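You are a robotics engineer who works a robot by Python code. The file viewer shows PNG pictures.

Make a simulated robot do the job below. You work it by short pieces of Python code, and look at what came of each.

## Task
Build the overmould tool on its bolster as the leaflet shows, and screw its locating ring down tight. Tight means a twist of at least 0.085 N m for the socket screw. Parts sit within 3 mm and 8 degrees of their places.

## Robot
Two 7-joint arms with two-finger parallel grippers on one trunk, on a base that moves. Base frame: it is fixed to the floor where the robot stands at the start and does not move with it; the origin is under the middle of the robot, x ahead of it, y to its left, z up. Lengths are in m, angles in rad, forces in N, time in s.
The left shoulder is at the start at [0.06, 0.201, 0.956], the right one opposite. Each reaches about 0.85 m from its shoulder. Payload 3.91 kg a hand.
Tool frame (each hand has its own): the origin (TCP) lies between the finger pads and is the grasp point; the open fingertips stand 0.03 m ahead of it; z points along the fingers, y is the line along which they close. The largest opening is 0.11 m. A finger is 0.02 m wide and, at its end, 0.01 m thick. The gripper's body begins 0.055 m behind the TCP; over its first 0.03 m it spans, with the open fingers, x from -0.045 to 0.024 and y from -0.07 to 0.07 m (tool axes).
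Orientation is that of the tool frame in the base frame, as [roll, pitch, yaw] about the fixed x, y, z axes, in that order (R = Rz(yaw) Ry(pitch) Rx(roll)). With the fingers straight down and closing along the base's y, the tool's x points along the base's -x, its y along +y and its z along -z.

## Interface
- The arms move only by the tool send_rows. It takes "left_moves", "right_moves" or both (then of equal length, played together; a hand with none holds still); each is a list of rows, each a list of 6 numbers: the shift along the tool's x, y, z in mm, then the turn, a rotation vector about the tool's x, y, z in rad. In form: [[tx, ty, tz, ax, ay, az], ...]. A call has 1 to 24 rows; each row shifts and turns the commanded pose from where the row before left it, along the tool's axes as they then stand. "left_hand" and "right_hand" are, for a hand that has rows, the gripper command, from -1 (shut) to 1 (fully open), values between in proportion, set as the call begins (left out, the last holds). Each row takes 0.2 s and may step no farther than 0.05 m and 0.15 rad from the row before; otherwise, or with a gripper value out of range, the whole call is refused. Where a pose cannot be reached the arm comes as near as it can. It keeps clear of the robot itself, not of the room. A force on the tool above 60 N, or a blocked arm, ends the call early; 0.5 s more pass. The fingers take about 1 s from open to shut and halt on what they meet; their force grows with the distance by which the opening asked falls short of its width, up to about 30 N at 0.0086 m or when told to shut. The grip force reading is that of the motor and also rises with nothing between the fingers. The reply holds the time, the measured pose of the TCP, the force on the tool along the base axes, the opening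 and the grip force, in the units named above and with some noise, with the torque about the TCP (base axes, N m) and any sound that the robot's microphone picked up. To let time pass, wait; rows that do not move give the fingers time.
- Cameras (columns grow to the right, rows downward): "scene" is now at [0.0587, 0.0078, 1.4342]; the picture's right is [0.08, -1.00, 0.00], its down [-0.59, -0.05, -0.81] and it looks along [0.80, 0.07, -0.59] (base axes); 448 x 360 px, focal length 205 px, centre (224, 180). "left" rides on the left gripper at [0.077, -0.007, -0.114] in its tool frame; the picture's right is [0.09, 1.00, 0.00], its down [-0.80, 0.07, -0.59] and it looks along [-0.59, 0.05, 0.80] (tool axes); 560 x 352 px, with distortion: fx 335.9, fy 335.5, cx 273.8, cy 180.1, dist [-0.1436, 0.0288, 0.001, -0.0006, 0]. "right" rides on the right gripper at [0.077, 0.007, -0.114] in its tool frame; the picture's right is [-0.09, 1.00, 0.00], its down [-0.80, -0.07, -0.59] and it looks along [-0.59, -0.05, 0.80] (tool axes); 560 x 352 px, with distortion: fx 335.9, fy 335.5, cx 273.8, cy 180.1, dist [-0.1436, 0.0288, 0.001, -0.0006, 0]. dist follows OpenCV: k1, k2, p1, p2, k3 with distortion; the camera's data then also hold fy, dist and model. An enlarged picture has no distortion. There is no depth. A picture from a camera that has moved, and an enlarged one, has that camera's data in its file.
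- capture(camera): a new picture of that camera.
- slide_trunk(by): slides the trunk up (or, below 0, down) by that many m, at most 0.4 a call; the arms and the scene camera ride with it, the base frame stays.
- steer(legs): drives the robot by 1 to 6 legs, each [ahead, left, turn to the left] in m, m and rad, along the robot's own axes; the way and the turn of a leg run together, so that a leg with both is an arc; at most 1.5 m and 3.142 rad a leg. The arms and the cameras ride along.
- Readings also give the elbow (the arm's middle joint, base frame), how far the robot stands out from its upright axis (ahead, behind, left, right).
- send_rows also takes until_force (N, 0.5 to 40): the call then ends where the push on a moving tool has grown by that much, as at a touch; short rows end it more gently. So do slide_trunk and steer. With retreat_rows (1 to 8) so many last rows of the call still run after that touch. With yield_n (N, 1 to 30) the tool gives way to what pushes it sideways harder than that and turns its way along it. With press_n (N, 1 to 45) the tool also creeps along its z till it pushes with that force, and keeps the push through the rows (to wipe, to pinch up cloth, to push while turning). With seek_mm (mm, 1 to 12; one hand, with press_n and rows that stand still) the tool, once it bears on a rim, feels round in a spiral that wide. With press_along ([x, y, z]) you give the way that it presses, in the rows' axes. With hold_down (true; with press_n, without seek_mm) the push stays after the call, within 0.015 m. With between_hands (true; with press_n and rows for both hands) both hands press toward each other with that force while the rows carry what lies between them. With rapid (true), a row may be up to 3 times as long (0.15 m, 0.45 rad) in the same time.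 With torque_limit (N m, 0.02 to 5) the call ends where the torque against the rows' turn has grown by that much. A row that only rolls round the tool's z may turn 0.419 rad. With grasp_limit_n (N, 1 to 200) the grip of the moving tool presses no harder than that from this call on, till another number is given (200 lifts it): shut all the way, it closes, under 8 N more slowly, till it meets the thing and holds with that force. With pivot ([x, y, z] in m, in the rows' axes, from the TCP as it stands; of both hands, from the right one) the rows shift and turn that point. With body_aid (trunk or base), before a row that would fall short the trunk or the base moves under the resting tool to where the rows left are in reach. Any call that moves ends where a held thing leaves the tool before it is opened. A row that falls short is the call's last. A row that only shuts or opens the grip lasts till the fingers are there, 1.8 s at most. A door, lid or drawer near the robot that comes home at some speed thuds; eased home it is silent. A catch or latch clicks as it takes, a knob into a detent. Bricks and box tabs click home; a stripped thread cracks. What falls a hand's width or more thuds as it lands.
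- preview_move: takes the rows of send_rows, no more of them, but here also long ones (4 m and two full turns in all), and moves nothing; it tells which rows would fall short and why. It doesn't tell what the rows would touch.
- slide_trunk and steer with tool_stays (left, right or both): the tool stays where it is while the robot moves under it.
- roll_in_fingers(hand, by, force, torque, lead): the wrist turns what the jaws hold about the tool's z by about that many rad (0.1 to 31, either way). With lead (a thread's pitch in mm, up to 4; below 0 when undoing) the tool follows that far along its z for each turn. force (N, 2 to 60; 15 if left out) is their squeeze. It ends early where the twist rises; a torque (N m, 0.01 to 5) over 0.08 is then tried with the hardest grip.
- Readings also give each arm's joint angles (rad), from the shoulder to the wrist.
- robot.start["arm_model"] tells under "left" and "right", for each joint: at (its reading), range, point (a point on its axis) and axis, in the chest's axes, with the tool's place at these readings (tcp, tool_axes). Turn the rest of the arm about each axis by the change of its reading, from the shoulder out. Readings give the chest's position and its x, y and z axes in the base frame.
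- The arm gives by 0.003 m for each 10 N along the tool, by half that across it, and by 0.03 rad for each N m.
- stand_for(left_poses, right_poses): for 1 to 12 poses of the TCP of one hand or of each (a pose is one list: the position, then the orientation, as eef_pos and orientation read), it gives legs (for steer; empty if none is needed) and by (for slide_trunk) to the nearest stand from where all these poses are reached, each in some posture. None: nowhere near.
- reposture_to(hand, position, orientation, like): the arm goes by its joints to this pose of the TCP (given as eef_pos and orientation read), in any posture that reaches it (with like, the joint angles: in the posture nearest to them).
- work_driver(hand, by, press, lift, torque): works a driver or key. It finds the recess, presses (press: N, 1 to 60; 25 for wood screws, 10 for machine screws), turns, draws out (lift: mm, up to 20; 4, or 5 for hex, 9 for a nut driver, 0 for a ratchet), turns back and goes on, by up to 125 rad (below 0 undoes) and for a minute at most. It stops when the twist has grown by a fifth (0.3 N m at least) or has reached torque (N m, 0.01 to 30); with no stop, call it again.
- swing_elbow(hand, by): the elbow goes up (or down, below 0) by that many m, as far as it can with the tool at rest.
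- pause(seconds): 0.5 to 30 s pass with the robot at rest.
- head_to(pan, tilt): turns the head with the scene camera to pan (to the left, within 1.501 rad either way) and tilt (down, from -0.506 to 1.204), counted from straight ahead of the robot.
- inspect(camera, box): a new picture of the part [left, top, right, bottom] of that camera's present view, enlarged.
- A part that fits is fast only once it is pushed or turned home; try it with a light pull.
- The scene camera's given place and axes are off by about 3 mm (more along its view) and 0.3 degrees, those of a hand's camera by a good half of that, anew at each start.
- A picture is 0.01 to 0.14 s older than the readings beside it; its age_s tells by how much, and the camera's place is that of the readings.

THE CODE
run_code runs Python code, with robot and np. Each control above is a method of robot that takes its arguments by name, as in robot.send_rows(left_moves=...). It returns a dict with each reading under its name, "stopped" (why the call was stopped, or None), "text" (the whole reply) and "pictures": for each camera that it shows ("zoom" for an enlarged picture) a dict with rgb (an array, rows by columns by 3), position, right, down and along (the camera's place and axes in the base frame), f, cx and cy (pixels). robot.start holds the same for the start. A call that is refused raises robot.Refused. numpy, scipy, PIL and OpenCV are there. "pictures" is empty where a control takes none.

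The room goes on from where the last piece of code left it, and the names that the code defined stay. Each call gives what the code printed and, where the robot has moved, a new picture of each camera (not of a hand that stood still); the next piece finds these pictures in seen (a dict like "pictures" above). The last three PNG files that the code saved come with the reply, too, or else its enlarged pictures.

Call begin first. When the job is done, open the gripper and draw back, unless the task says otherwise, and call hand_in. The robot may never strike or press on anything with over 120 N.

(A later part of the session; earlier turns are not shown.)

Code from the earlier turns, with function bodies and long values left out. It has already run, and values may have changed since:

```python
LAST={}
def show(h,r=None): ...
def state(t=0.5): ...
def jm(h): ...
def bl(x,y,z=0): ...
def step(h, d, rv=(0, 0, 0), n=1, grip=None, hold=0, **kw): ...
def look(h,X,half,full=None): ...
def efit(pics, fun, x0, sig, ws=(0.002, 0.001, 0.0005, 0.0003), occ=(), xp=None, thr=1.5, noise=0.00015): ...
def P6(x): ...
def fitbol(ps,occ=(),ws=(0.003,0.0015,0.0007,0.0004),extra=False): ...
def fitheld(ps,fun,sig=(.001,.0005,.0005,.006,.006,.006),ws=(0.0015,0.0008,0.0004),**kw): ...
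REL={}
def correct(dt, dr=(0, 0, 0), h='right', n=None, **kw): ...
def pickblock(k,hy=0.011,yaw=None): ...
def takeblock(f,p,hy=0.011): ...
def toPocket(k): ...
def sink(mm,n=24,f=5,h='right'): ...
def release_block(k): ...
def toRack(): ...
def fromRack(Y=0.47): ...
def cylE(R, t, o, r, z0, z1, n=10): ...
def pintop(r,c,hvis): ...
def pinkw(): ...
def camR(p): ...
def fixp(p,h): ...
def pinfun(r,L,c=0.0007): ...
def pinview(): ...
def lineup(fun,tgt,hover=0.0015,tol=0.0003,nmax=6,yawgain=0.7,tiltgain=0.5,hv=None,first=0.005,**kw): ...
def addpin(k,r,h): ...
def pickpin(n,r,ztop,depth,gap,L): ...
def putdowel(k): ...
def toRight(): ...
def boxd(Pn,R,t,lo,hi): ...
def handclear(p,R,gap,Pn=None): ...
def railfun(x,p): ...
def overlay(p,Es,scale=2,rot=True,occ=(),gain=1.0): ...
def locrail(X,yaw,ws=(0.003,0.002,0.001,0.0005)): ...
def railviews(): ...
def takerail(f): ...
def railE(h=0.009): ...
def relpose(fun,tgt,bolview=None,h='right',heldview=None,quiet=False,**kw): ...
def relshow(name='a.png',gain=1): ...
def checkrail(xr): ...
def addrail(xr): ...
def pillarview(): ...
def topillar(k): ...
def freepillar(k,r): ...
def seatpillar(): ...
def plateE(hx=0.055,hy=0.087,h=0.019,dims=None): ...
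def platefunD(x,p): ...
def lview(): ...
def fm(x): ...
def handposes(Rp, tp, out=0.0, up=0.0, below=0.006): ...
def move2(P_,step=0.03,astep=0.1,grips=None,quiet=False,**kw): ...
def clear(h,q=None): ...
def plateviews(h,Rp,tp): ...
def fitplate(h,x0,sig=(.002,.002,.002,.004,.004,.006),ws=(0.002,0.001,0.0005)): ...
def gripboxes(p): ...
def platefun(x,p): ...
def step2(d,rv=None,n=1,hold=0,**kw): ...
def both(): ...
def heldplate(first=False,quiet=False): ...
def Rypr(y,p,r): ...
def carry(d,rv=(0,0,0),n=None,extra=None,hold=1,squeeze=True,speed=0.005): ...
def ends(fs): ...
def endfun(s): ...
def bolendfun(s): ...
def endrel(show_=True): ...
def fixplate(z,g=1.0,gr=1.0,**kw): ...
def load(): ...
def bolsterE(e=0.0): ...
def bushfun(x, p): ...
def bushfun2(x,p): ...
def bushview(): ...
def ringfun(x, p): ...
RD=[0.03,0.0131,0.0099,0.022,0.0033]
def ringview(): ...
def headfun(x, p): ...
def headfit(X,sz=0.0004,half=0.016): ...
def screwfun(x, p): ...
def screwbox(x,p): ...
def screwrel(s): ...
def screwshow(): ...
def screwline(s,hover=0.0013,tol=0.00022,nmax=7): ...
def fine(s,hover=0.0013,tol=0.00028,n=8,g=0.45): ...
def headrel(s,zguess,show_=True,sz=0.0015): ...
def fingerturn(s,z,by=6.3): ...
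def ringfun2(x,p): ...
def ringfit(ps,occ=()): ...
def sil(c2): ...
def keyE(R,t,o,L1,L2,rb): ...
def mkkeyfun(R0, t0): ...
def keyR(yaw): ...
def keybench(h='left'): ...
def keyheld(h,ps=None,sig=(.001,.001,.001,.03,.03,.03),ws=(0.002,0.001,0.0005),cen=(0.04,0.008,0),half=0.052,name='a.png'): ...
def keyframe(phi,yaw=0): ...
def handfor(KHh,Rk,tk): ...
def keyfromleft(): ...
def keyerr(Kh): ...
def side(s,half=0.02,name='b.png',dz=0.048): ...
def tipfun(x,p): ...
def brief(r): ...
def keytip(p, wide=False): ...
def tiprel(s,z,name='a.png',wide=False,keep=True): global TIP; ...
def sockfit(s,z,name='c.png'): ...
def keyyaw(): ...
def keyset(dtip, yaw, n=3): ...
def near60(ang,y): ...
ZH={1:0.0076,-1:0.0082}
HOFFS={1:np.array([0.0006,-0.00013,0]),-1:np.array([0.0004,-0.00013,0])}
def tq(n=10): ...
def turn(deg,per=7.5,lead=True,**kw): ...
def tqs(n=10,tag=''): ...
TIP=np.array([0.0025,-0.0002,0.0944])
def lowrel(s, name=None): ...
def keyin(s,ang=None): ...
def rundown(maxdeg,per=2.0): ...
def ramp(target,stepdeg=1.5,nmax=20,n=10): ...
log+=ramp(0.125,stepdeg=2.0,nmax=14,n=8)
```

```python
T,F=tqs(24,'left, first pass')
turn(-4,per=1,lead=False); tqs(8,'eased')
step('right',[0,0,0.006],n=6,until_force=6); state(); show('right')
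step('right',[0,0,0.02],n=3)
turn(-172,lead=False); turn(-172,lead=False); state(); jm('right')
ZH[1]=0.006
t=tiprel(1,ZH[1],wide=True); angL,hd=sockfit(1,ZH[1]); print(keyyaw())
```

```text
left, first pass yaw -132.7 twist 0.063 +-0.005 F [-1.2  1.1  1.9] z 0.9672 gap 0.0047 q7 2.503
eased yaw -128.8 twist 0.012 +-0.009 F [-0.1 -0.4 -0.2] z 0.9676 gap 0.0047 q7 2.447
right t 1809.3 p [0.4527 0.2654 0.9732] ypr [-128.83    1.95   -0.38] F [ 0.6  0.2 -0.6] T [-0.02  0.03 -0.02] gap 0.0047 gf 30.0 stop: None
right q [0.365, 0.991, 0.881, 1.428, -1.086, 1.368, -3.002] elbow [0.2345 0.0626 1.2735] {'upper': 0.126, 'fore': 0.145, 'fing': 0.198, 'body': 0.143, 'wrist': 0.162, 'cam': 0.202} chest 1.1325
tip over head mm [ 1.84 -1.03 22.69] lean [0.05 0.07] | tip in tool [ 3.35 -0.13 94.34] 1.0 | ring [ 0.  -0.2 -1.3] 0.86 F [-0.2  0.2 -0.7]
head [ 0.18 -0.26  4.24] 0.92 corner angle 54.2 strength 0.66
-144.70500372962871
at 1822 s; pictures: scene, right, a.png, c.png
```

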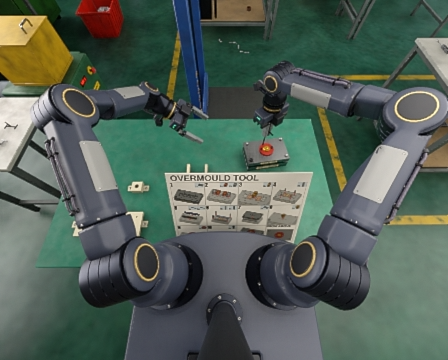

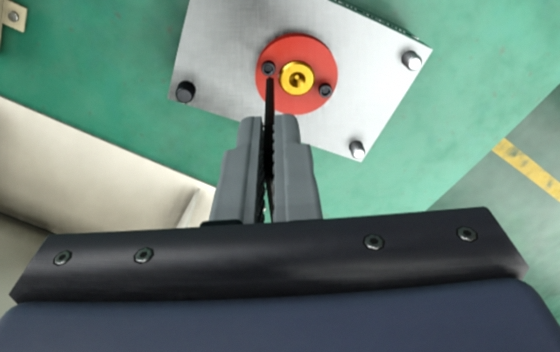

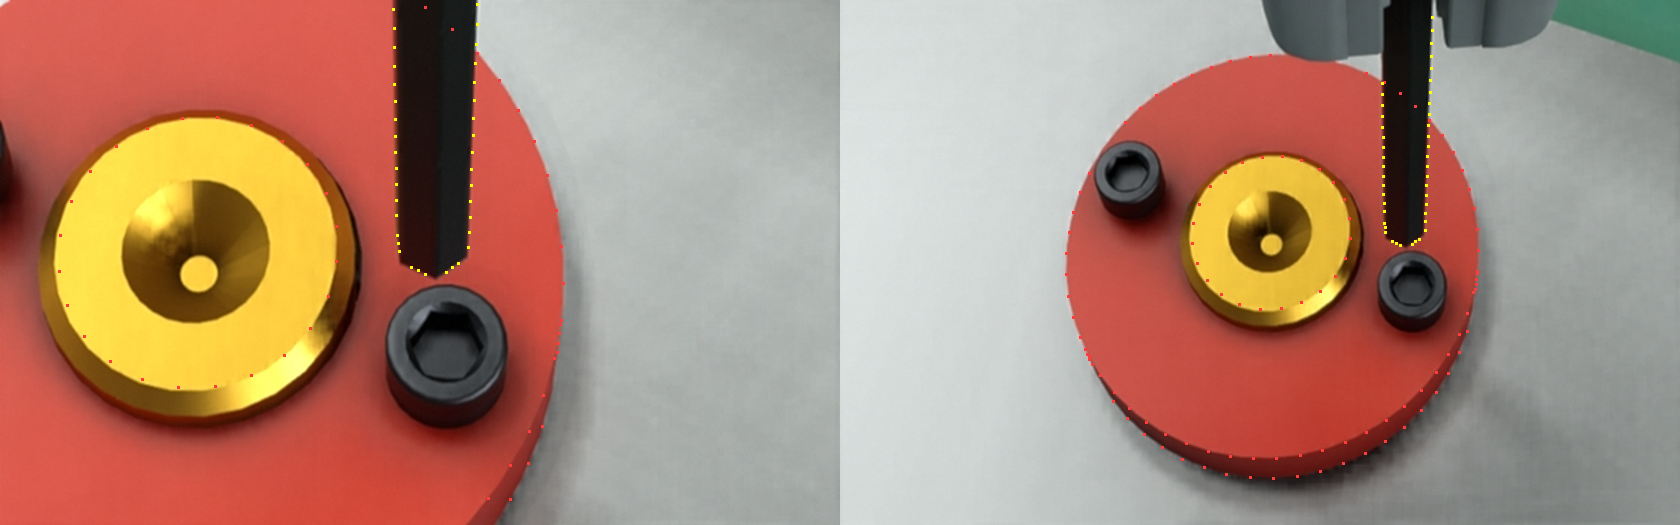

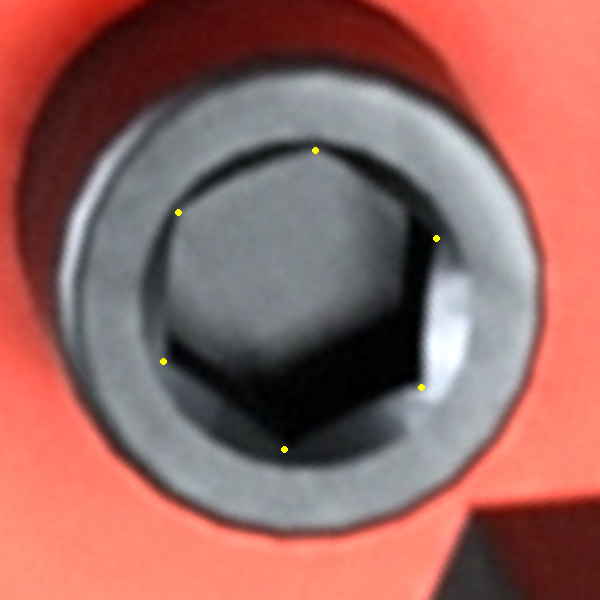

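```python
t=lowrel(-1)
keyset(REL['Rb']@(HOFFS[-1]-t+[0,0,0.022]),-170,n=5)
t=tiprel(-1,ZH[-1],wide=True,name=None); angR,hd=sockfit(-1,ZH[-1],'d.png'); jm('right')
ZH[-1]=0.0078
# this view looks from the far side, so a height that reads low means the head lies farther out in x
HOFFS[-1]=np.array([hd[0]+(ZH[-1]-hd[2])*0.3,hd[1],0]); print(HOFFS[-1])
t=keyin(-1,angR)
```

```text
tip over head mm [ 1.84 42.97 20.45] lean [0.05 0.07] | ring 0.86 F [ 0.9 -0.2 -0.2]
tip over head mm [-0.02  0.09 22.08] lean [-0.24  0.1 ] | tip in tool [ 3.33 -0.1  94.34] 1.0 | ring [-0.2 -0.7 -0.3] 0.87 F [ 0.7  0.4 -0.3]
head [ 0.1  -0.07  6.62] 0.81 corner angle 8.2 strength 0.61
right q [0.419, 0.939, 0.822, 1.401, -1.014, 1.339, -2.698] elbow [0.22   0.0468 1.2844] {'upper': 0.137, 'fore': 0.153, 'fing': 0.212, 'body': 0.17, 'wrist': 0.18, 'cam': 0.223} chest 1.1325
[ 0.0005 -0.0001  0.    ]
tip over head mm [-0.05  0.15 22.45] lean [-0.25  0.11] | ring 0.88 F [-0.8  0.4  0.1]
tip over head mm [ 0.18 -0.08  3.84] lean [0.17 0.11] | ring 0.88 F [-0.2  0.1  0.2]
tip over head mm [ 1.29 -0.3   2.02] lean [0.13 0.13] | ring 0.88 F [ 0.  -0.3  0.4]
tip over head mm [ 0.37 -0.29  2.27] lean [0.14 0.11] | ring 0.88 F [-0.2  0.2 -0.2]
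yaw -171.9241594151728
sank 4.8 of 6.5 F [0.5 1.  2.1] 
tip over head mm [ 0.35 -0.03 -3.01] lean [0.14 0.11] | ring 0.87 F [-0.1 -0.8  1.8]
at 1833 s; pictures: scene, right, c.png, a.png, b.png
```

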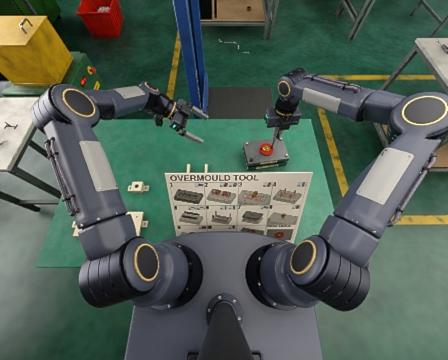

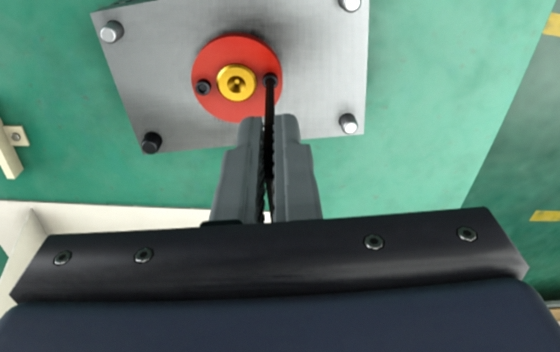

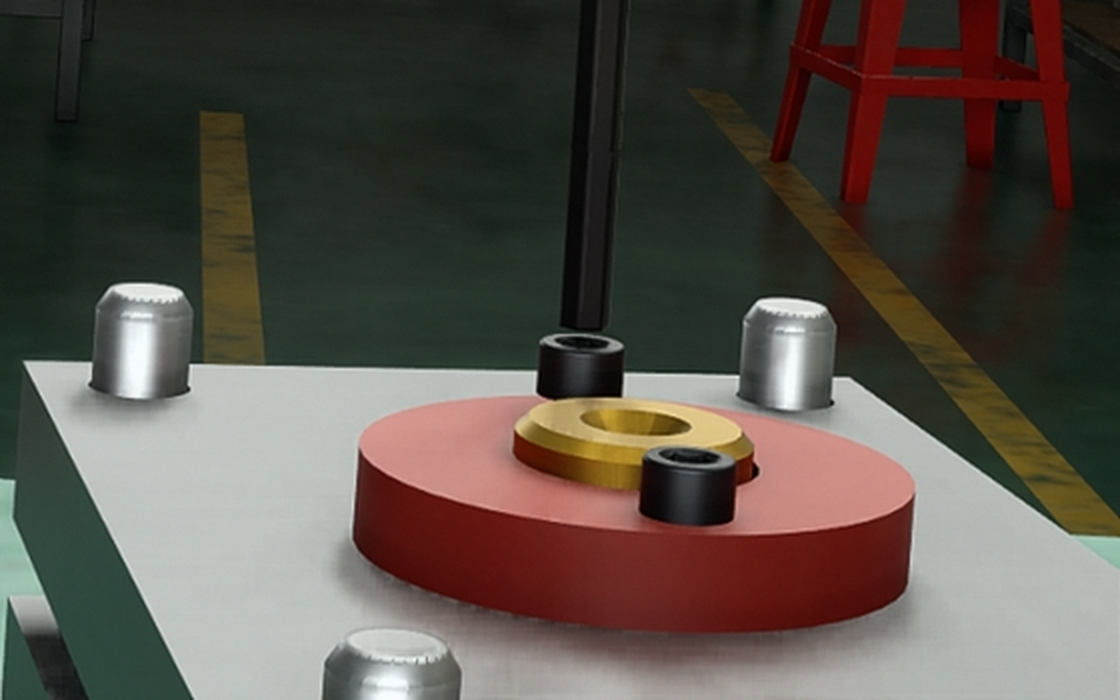

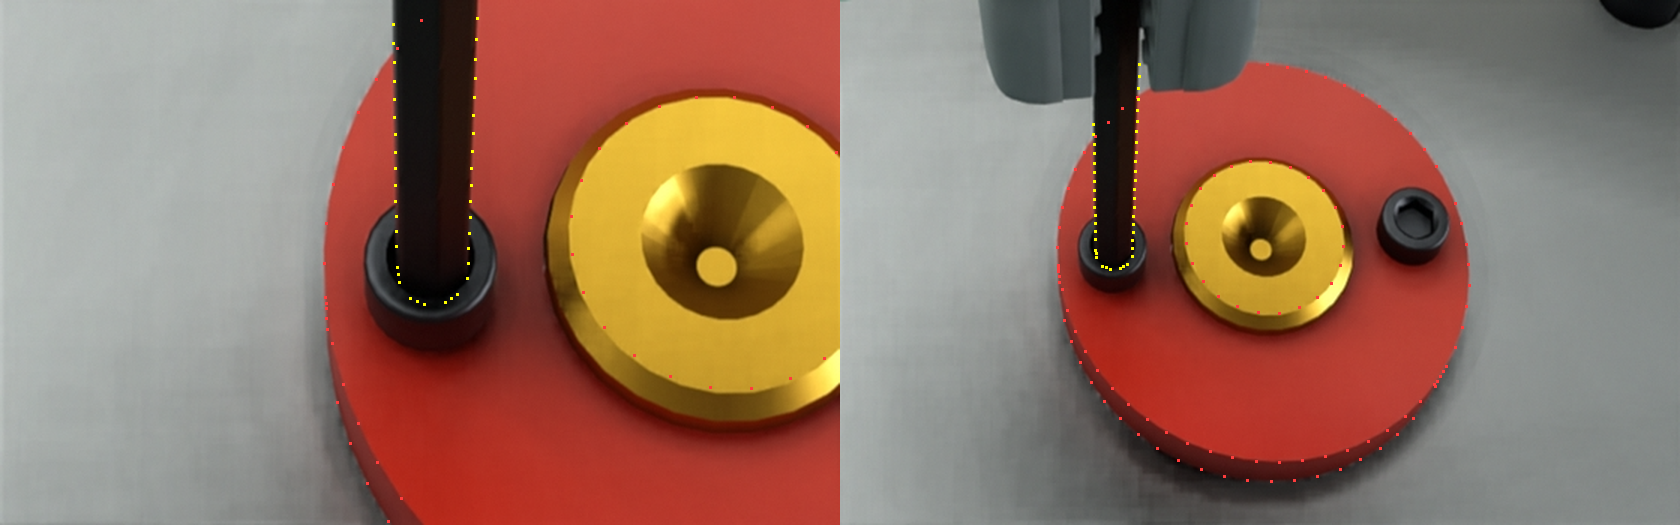

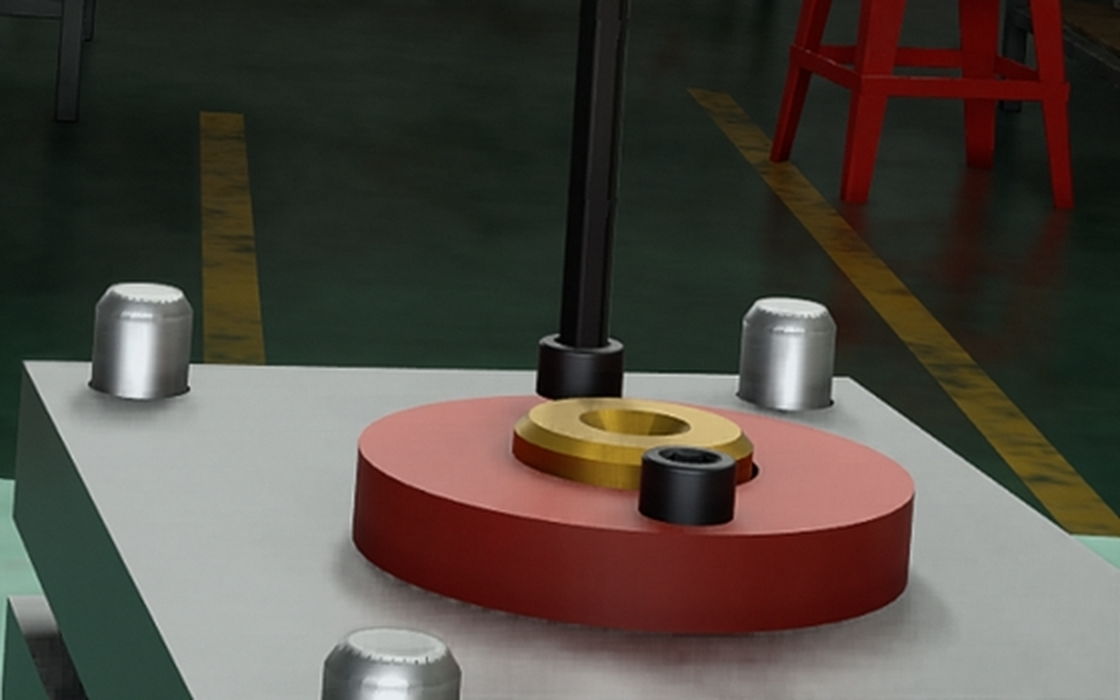

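```python
def stroke(deg=300):
    for i in range(3):
        r=turn(deg/3,torque_limit=0.07); T,F=tqs(4,str(r['stopped']))
        if r['stopped'] or T>0.05 or np.hypot(*F[:2])>6: return False
    return True
def rewind(s,deg):
    step('right',[0,0,0.006],n=6,until_force=6); step('right',[0,0,0.019],n=3)
    turn(-deg/2,lead=False); turn(-deg/2,lead=False); state(); jm('right')
    t=tiprel(s,ZH[s],wide=True,name=None); assert abs(TIP[0]-0.003)<0.002 and REL['fb']['inl']>0.7
    return sockfit(s,ZH[s],'d.png')
assert stroke(300)
ZH[-1]-=0.00082
angR,hd=rewind(-1,300)
t=keyin(-1,angR-1); assert t[2]<-0.0022
assert stroke(300)
ZH[-1]-=0.00082
side(-1)
```

```text
None yaw 88.2 twist 0.005 +-0.014 F [0.1 0.2 2.2] z 0.9688 gap 0.0047 q7 -1.007
None yaw -12.1 twist -0.002 +-0.012 F [ 0.4 -0.3  2. ] z 0.9684 gap 0.0047 q7 0.632
None yaw -112.1 twist 0.012 +-0.004 F [-0.1 -0.8 -1.2] z 0.9682 gap 0.0047 q7 2.175
right q [0.421, 0.932, 0.813, 1.415, -1.011, 1.318, -2.655] elbow [0.2189 0.0464 1.2864] {'upper': 0.138, 'fore': 0.152, 'fing': 0.212, 'body': 0.172, 'wrist': 0.18, 'cam': 0.223} chest 1.1321
tip over head mm [-0.62  0.45 21.22] lean [0.25 0.29] | tip in tool [ 3.3  -0.1  94.34] 1.0 | ring [ 0.1 -0.3 -0.9] 0.87 F [-1.1 -0.1  0.1]
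head [ 0.04 -0.1   5.85] 0.83 corner angle 12.0 strength 0.64
tip over head mm [-0.59  0.42 21.34] lean [0.26 0.29] | ring 0.87 F [-0.2  0.  -0.3]
tip over head mm [ 0.85 -0.46  3.96] lean [-0.12 -0.36] | ring 0.88 F [-0.6  0.5 -0.9]
tip over head mm [ 0.91 -0.51  2.08] lean [-0.09 -0.34] | ring 0.87 F [-0.8  0.3  0.8]
tip over head mm [0.15 0.55 2.25] lean [-0.06 -0.37] | ring 0.87 F [-0.2  0.2  0.4]
tip over head mm [0.12 0.57 2.2 ] lean [-0.06 -0.37] | ring 0.87 F [-1.4 -0.5  0.2]
tip over head mm [ 0.99 -0.68  1.42] lean [-0.09 -0.37] | ring 0.88 F [-0.1  0.2  0.1]
tip over head mm [0.22 0.36 2.58] lean [-0.13 -0.34] | ring 0.86 F [ 0.5 -0.  -0.2]
yaw -169.0994480402234
sank 4.5 of 6.8 F [-0.4  0.5  2.1] 
tip over head mm [ 0.38 -0.34 -3.04] lean [-0.16  0.08] | ring 0.89 F [-0.7  0.3  2.3]
None yaw 90.9 twist -0.023 +-0.006 F [0.2 0.3 2.2] z 0.9680 gap 0.0047 q7 -1.052
None yaw -8.9 twist -0.000 +-0.011 F [ 0.5 -0.4  2.1] z 0.9672 gap 0.0047 q7 0.585
None yaw -109.1 twist -0.000 +-0.009 F [ 0.1 -0.6  2.2] z 0.9671 gap 0.0047 q7 2.119
at 1883 s; pictures: scene, right, c.png, a.png, b.png
```

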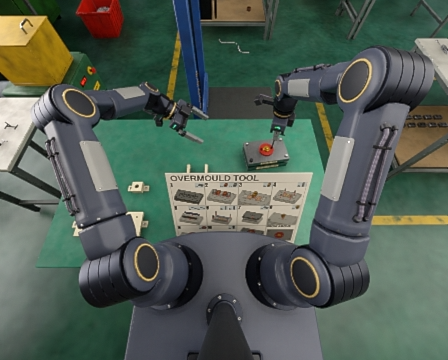

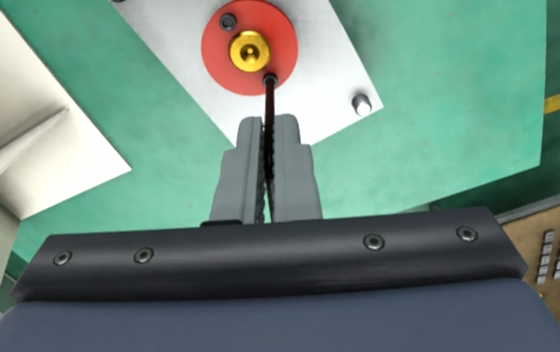

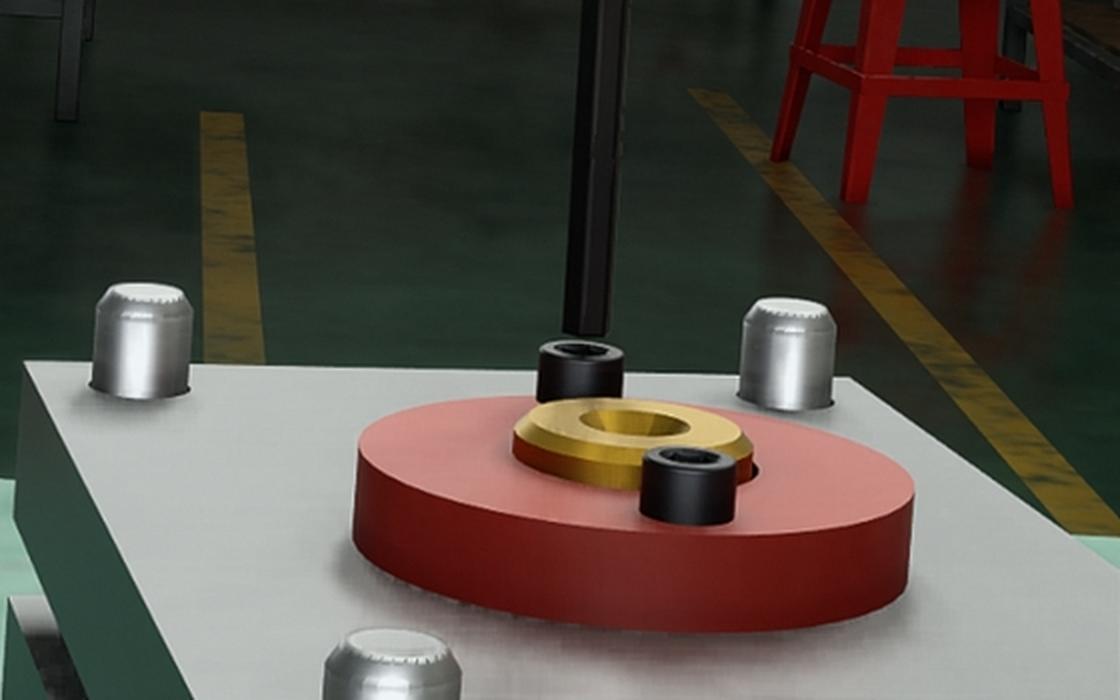

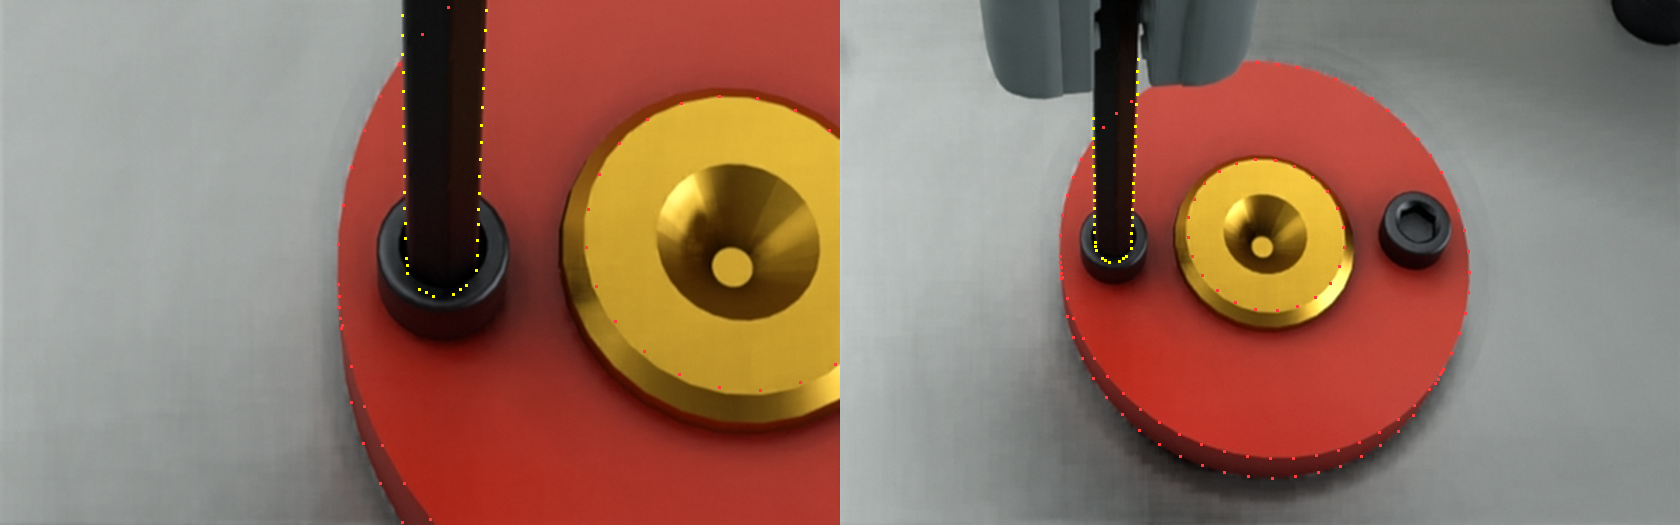

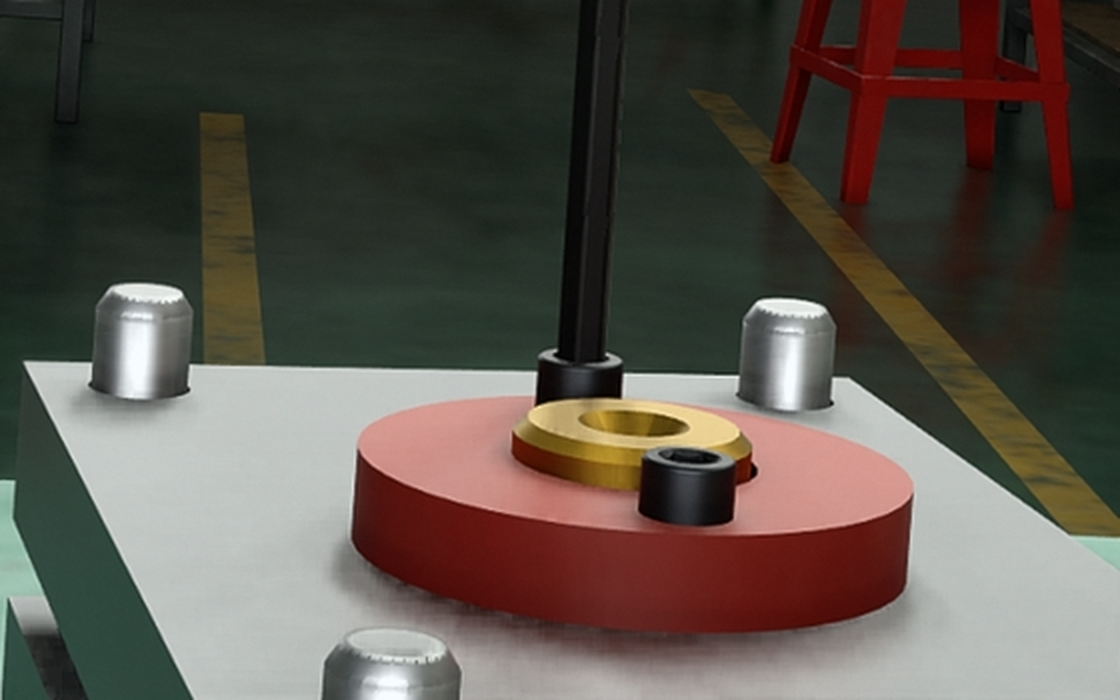

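```python
angR,hd=rewind(-1,300)
t=keyin(-1,angR-1); assert t[2]<-0.0022
y0=keyyaw(); T0,_=tqs(16,'baseline')
r=turn(90,per=5,torque_limit=0.07); tqs(8,str(r['stopped']))
logR=[]
for i in range(16):
    r=turn(10,per=2); T,F=tqs(12,str(r['stopped'] or '')); logR.append(((y0-keyyaw())%360,T))
    if T>0.085 or r['stopped'] or np.hypot(*F[:2])>6: break
print(np.round(logR,3).tolist()); side(-1)
```

```text
right q [0.421, 0.949, 0.826, 1.396, -1.023, 1.34, -2.7] elbow [0.2205 0.0427 1.2825] {'upper': 0.135, 'fore': 0.151, 'fing': 0.213, 'body': 0.171, 'wrist': 0.181, 'cam': 0.224} chest 1.1329
tip over head mm [ 0.41 -0.03 21.54] lean [-0.31  0.21] | tip in tool [ 3.38 -0.17 94.34] 1.0 | ring [ 0.4  0.9 -1.2] 0.87 F [0.7 0.6 0.6]
head [-0.   -0.11  5.21] 0.81 corner angle 15.9 strength 0.64
tip over head mm [ 0.39 -0.02 21.47] lean [-0.31  0.21] | ring 0.87 F [ 0.4 -0.1  0. ]
tip over head mm [ 0.81 -0.08  3.71] lean [ 0.36 -0.18] | ring 0.87 F [ 0.1 -0.1  0.2]
tip over head mm [-0.1  -0.04  2.58] lean [ 0.38 -0.18] | ring 0.85 F [ 0.5 -0.   0.2]
tip over head mm [ 1.05 -0.22  1.4 ] lean [ 0.41 -0.11] | ring 0.87 F [ 0.5  0.1 -0.2]
tip over head mm [ 0.12 -0.1   1.63] lean [ 0.39 -0.21] | ring 0.87 F [ 0.7 -0.1 -0.4]
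yaw -164.57897791332783
sank 5.1 of 5.8 F [-0.   0.1  2.7] 
tip over head mm [ 0.23 -0.09 -3.12] lean [ 0.39 -0.15] | ring 0.86 F [-0.2  0.   1.1]
baseline yaw -164.6 twist -0.001 +-0.005 F [0.2 0.2 2.3] z 0.9671 gap 0.0047 q7 -2.756
None yaw 105.2 twist -0.000 +-0.007 F [0.1 0.2 2.2] z 0.9668 gap 0.0047 q7 -1.283
 yaw 95.3 twist 0.002 +-0.006 F [0.3 0.1 2.7] z 0.9668 gap 0.0047 q7 -1.119
 yaw 85.2 twist 0.011 +-0.005 F [0.3 0.3 2.3] z 0.9667 gap 0.0047 q7 -0.958
 yaw 75.2 twist 0.003 +-0.005 F [0.2 0.2 2.8] z 0.9667 gap 0.0047 q7 -0.792
 yaw 65.3 twist -0.003 +-0.005 F [0.2 0.1 2.3] z 0.9667 gap 0.0047 q7 -0.63
 yaw 55.3 twist 0.004 +-0.006 F [ 0.2 -0.   2.2] z 0.9670 gap 0.0047 q7 -0.447
 yaw 45.0 twist 0.015 +-0.006 F [0.  0.1 3.2] z 0.9669 gap 0.0047 q7 -0.281
 yaw 35.2 twist 0.026 +-0.007 F [ 0.1 -0.2  2.7] z 0.9665 gap 0.0047 q7 -0.122
 yaw 25.2 twist 0.038 +-0.009 F [ 0.4 -0.2  2.3] z 0.9665 gap 0.0047 q7 0.038
 yaw 15.2 twist 0.032 +-0.008 F [ 0.2 -0.1  2.3] z 0.9665 gap 0.0047 q7 0.199
 yaw 5.2 twist 0.058 +-0.006 F [ 0.4 -0.7  2.4] z 0.9665 gap 0.0047 q7 0.365
 yaw -4.8 twist 0.071 +-0.010 F [ 0.4 -0.5  2.1] z 0.9665 gap 0.0047 q7 0.525
 yaw -14.5 twist 0.115 +-0.010 F [ 0.8 -0.4  2.3] z 0.9671 gap 0.0047 q7 0.681
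[[100.169, 0.002], [110.257, 0.011], [120.22, 0.003], [130.143, -0.003], [140.123, 0.004], [150.443, 0.015], [160.19, 0.026], [170.267, 0.038], [180.179, 0.032], [190.27, 0.058], [200.182, 0.071], [209.965, 0.115]]
at 1977 s; pictures: scene, right, c.png, a.png, b.png
```

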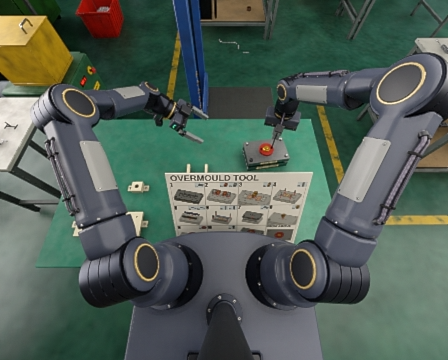

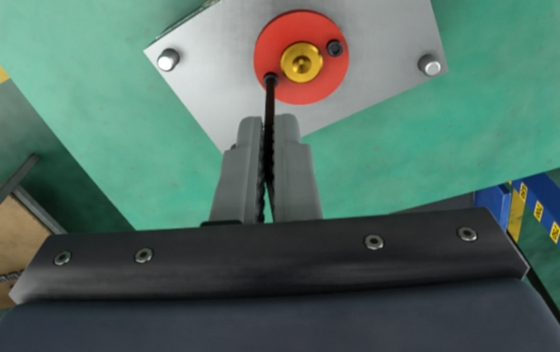

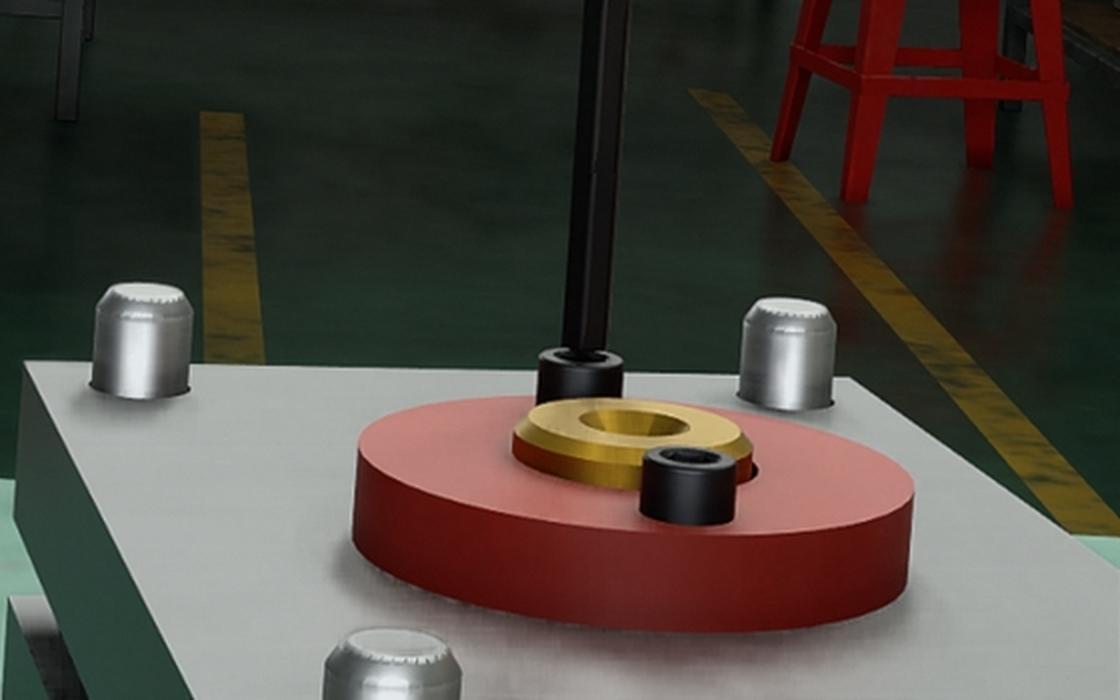

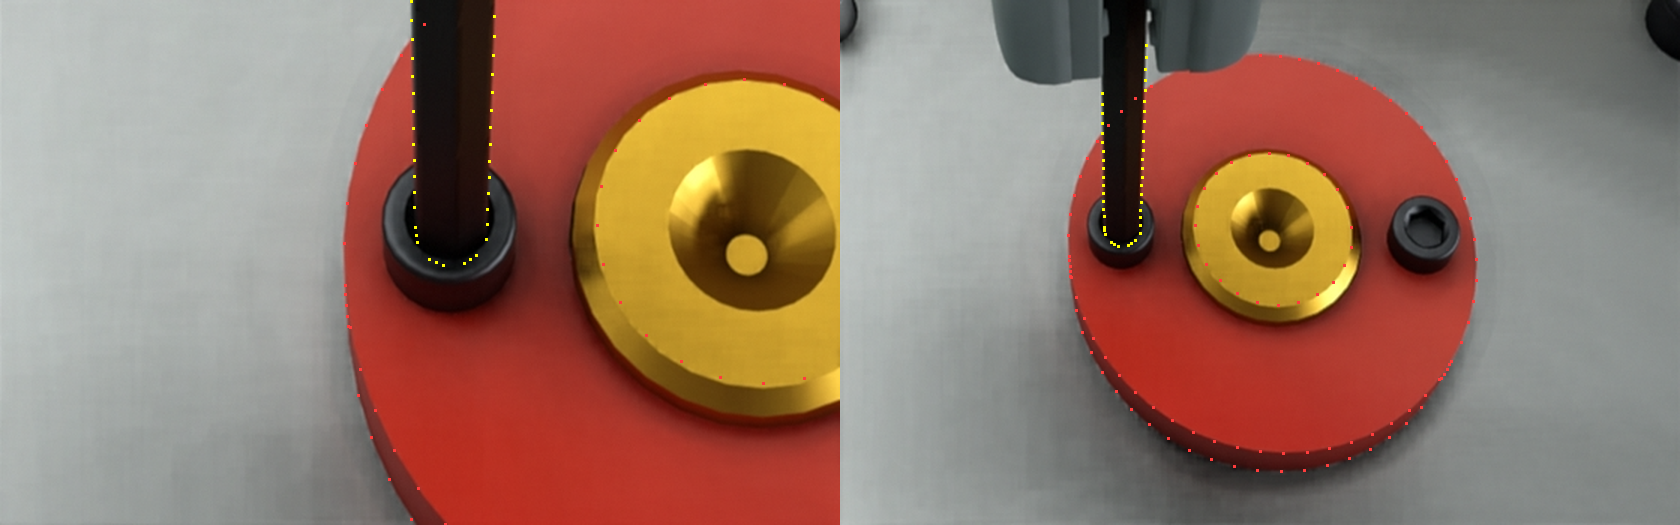

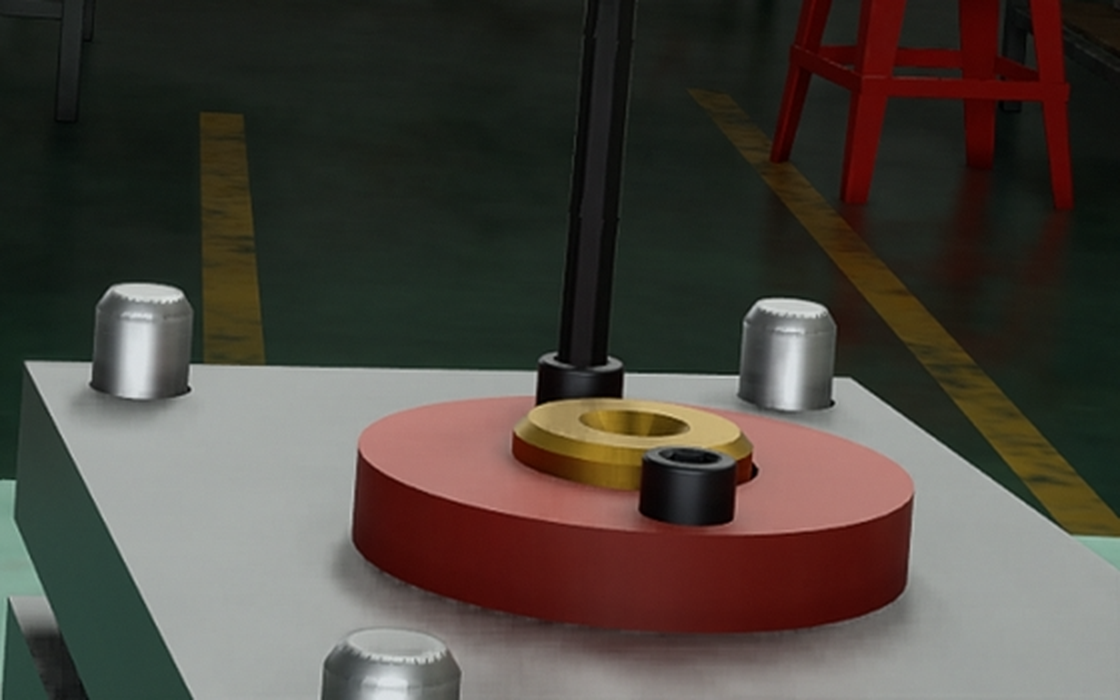

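```python
def finish(target,log,y0,stepdeg=6,nmax=8):
    for i in range(nmax):
        r=turn(stepdeg,per=1.5); T,F=tqs(14,str(r['stopped'] or '')); log.append(((y0-keyyaw())%360,T))
        extra=[l for l in r['text'].split('\n') if not l.startswith(('left','right','chest','head','robot','stands','trunk','t:','stops so far'))]
        if extra: print(extra)
        if T>target or r['stopped'] or np.hypot(*F[:2])>6: break
        if len(log)>3 and T<max(l[1] for l in log)-0.04: print('twist fell'); break
tqs(20,'held')
finish(0.132,logR,y0,nmax=5)
tqs(24,'held'); print(np.round(logR,3).tolist())
```

```text
held yaw -14.5 twist 0.085 +-0.005 F [ 0.5 -0.4  2.4] z 0.9671 gap 0.0047 q7 0.679
 yaw -20.7 twist 0.101 +-0.007 F [ 1.3 -0.1  2.6] z 0.9671 gap 0.0047 q7 0.782
 yaw -26.7 twist 0.129 +-0.009 F [ 0.4 -0.6  2.3] z 0.9671 gap 0.0048 q7 0.874
 yaw -32.5 twist 0.143 +-0.008 F [ 0.8 -0.5  2.5] z 0.9671 gap 0.0048 q7 0.965
held yaw -32.5 twist 0.130 +-0.005 F [ 0.6 -0.6  2.3] z 0.9671 gap 0.0048 q7 0.963
[[100.169, 0.002], [110.257, 0.011], [120.22, 0.003], [130.143, -0.003], [140.123, 0.004], [150.443, 0.015], [160.19, 0.026], [170.267, 0.038], [180.179, 0.032], [190.27, 0.058], [200.182, 0.071], [209.965, 0.115], [216.091, 0.101], [222.113, 0.129], [227.898, 0.143]]
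at 2006 s; pictures: scene, right
```

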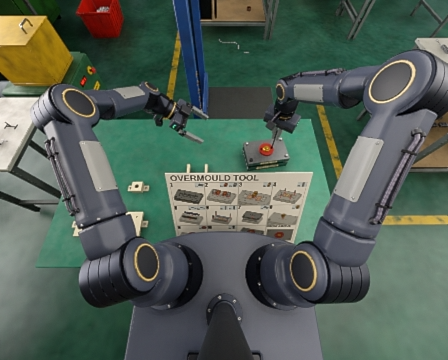

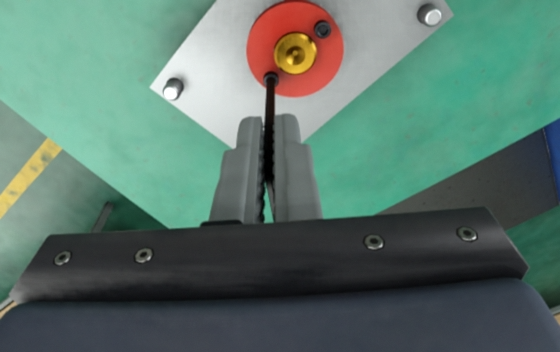

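```python
turn(-7,per=1.5,lead=False); tqs(8,'eased')
r=step('right',[0,0,0.006],n=6,until_force=6); state(); show('right'); assert not r['stopped']
step('right',[0,0,0.019],n=3)
def sockxy(s,z):
    state(); X=bl(0,s*0.022,0.04+z); p=look('right',X-[0,0,0.002],0.012); p2=look('right',bl(0,0,0.038),0.036)
    fr=ringfit([p2]); Rb,tb=P6(fr['x']); X=tb+Rb@[0.0004,s*0.022,RD[2]+z]
    f=efit([p],headfun,np.r_[X,0,0,0],[.001,.001,.00005,.004,.004,1e-5],ws=(0.001,0.0006,0.0004))
    o=Rb.T@(f['x'][:3]-tb)-[0,s*0.022,RD[2]+z]; print('head xy',np.round(o*1000,2),round(f['inl'],2)); return np.r_[o[:2],0]
ZH[-1]=0.0058; ZH[1]=0.0058
t=tiprel(-1,ZH[-1],wide=True,name=None); angR,hd=sockfit(-1,ZH[-1],'d.png'); sockxy(-1,ZH[-1])
t=lowrel(1)
keyset(REL['Rb']@(HOFFS[1]-t+[0,0,0.022]),54,n=12)
t=tiprel(1,ZH[1],wide=True,name=None); angL,hd=sockfit(1,ZH[1],'d.png'); o=sockxy(1,ZH[1]); jm('right')
HOFFS[1]=(o+np.array([0.0006,-0.0002,0]))/2
t=keyin(1,angL)
```

```text
eased yaw -25.8 twist 0.004 +-0.007 F [ 0.6 -0.4  2.2] z 0.9675 gap 0.0047 q7 0.862
right t 2011.7 p [0.4568 0.2232 0.9713] ypr [-25.7    2.58  -0.49] F [-0.2 -0.7  0.1] T [-0.    0.01 -0.03] gap 0.0047 gf 30.2 stop: None
tip over head mm [ 0.13 -0.72 20.44] lean [-0.03 -0.48] | tip in tool [ 3.77 -0.   94.32] 1.0 | ring [ 0.2  0.1 -0.6] 0.79 F [-0.7  1.2 -0.4]
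head [ 0.13 -0.08  6.34] 0.69 corner angle 38.7 strength 0.66
head xy [ 0.39 -0.25 -0.  ] 0.88
tip over head mm [  0.1  -44.76  20.46] lean [-0.03 -0.48] | ring 0.8 F [ 1.  -0.3  0. ]
tip over head mm [ 0.79  0.37 22.52] lean [-0.02  0.1 ] | tip in tool [ 3.77 -0.05 94.32] 1.0 | ring [-1.5 -0.6 -0.6] 0.84 F [ 0.1 -0.2 -0.8]
head [ 0.4  -0.27  6.53] 0.61 corner angle 53.2 strength 0.6
head xy [ 0.67 -0.26 -0.  ] 0.48
right q [0.159, 0.808, 0.445, 1.494, -0.744, 1.058, -0.347] elbow [0.2091 0.1002 1.3406] {'upper': 0.159, 'fore': 0.167, 'fing': 0.191, 'body': 0.14, 'wrist': 0.152, 'cam': 0.125} chest 1.1328
tip over head mm [ 0.82  0.35 22.51] lean [-0.02  0.1 ] | ring 0.84 F [ 0.2  1.1 -0.5]
tip over head mm [ 0.47 -0.29  3.94] lean [-0.03  0.06] | ring 0.81 F [-0.4  0.2 -0.5]
tip over head mm [ 0.52 -0.17  2.04] lean [-0.03  0.04] | ring 0.81 F [-0.  -0.4  0.5]
yaw 53.66629345992407
sank 4.0 of 6.2 F [-0.3 -0.   2.4] 
tip over head mm [ 0.86 -0.15 -3.51] lean [-0.02  0.03] | ring 0.81 F [-0.1 -0.1  2.6]
at 2027 s; pictures: scene, right, c.png, a.png, b.png
```

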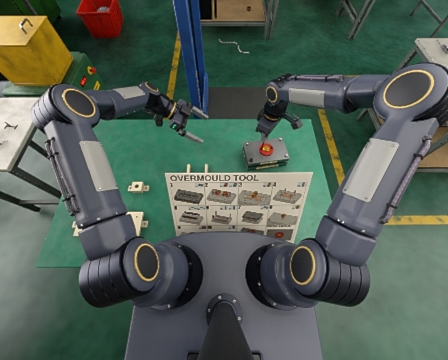

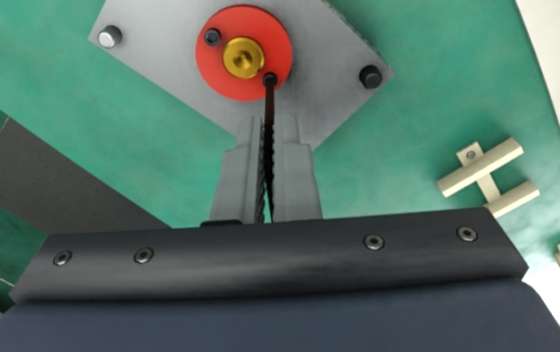

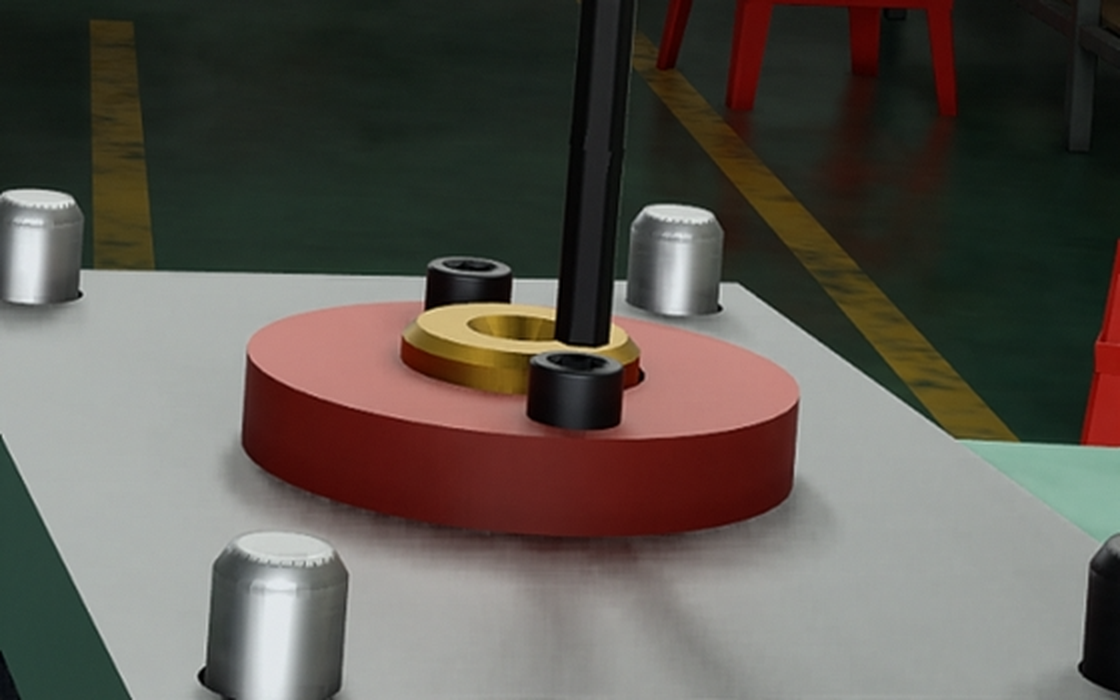

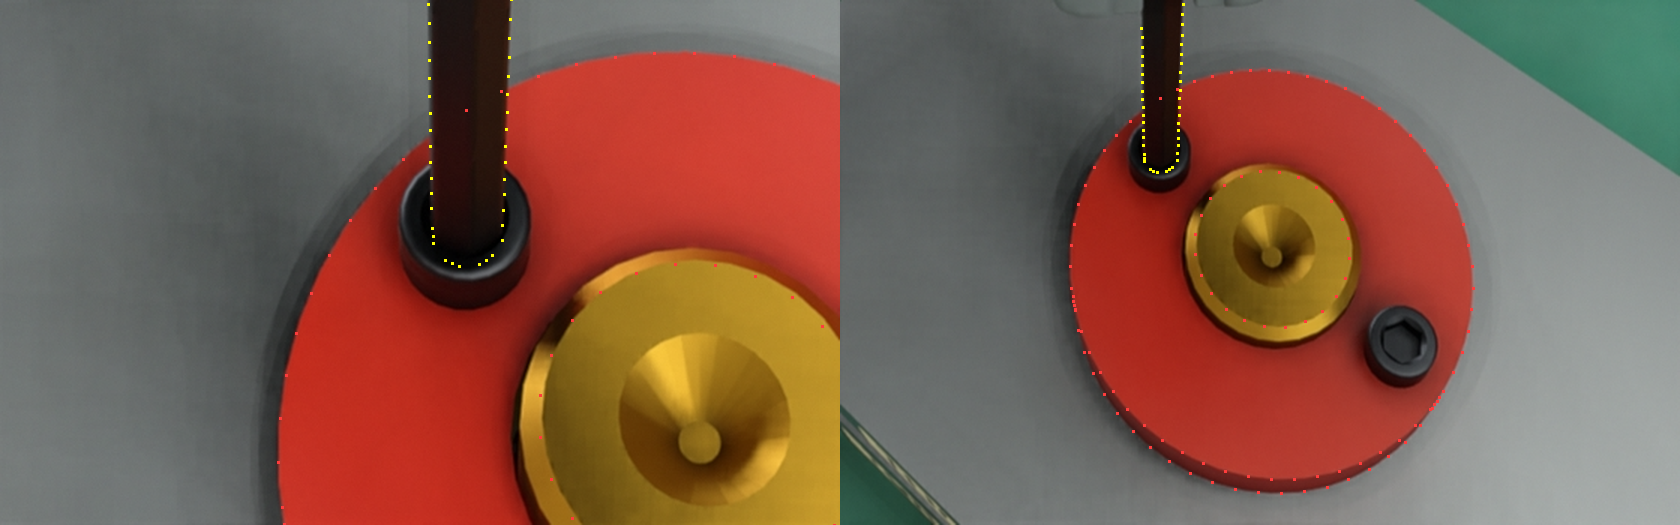

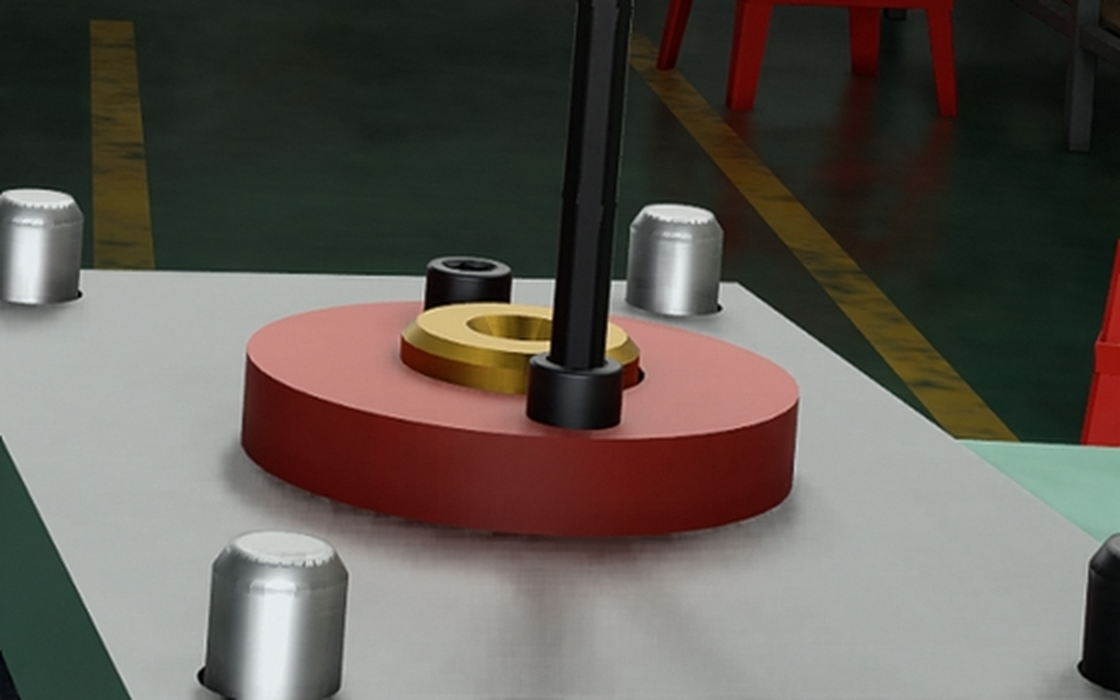

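```python
y0=keyyaw(); tqs(12,'baseline'); logL=[]
finish(0.132,logL,y0,nmax=9)
tqs(24,'held'); print(np.round(logL,3).tolist()); side(1)
```

```text
baseline yaw 53.7 twist -0.008 +-0.007 F [-0.1 -0.1  2.2] z 0.9675 gap 0.0047 q7 -0.335
 yaw 47.6 twist 0.043 +-0.005 F [1.  1.2 2.4] z 0.9657 gap 0.0047 q7 -0.236
 yaw 41.6 twist 0.104 +-0.009 F [ 1.2 -0.4  2.3] z 0.9657 gap 0.0047 q7 -0.133
 yaw 35.7 twist 0.122 +-0.009 F [ 0.6 -0.8  1.9] z 0.9657 gap 0.0047 q7 -0.035
 yaw 29.9 twist 0.148 +-0.009 F [0.5 0.2 2.5] z 0.9654 gap 0.0048 q7 0.054
held yaw 29.6 twist 0.108 +-0.006 F [0.5 0.1 2.3] z 0.9654 gap 0.0047 q7 0.056
[[6.032, 0.043], [12.115, 0.104], [17.962, 0.122], [23.739, 0.148]]
at 2059 s; pictures: scene, right, b.png
```

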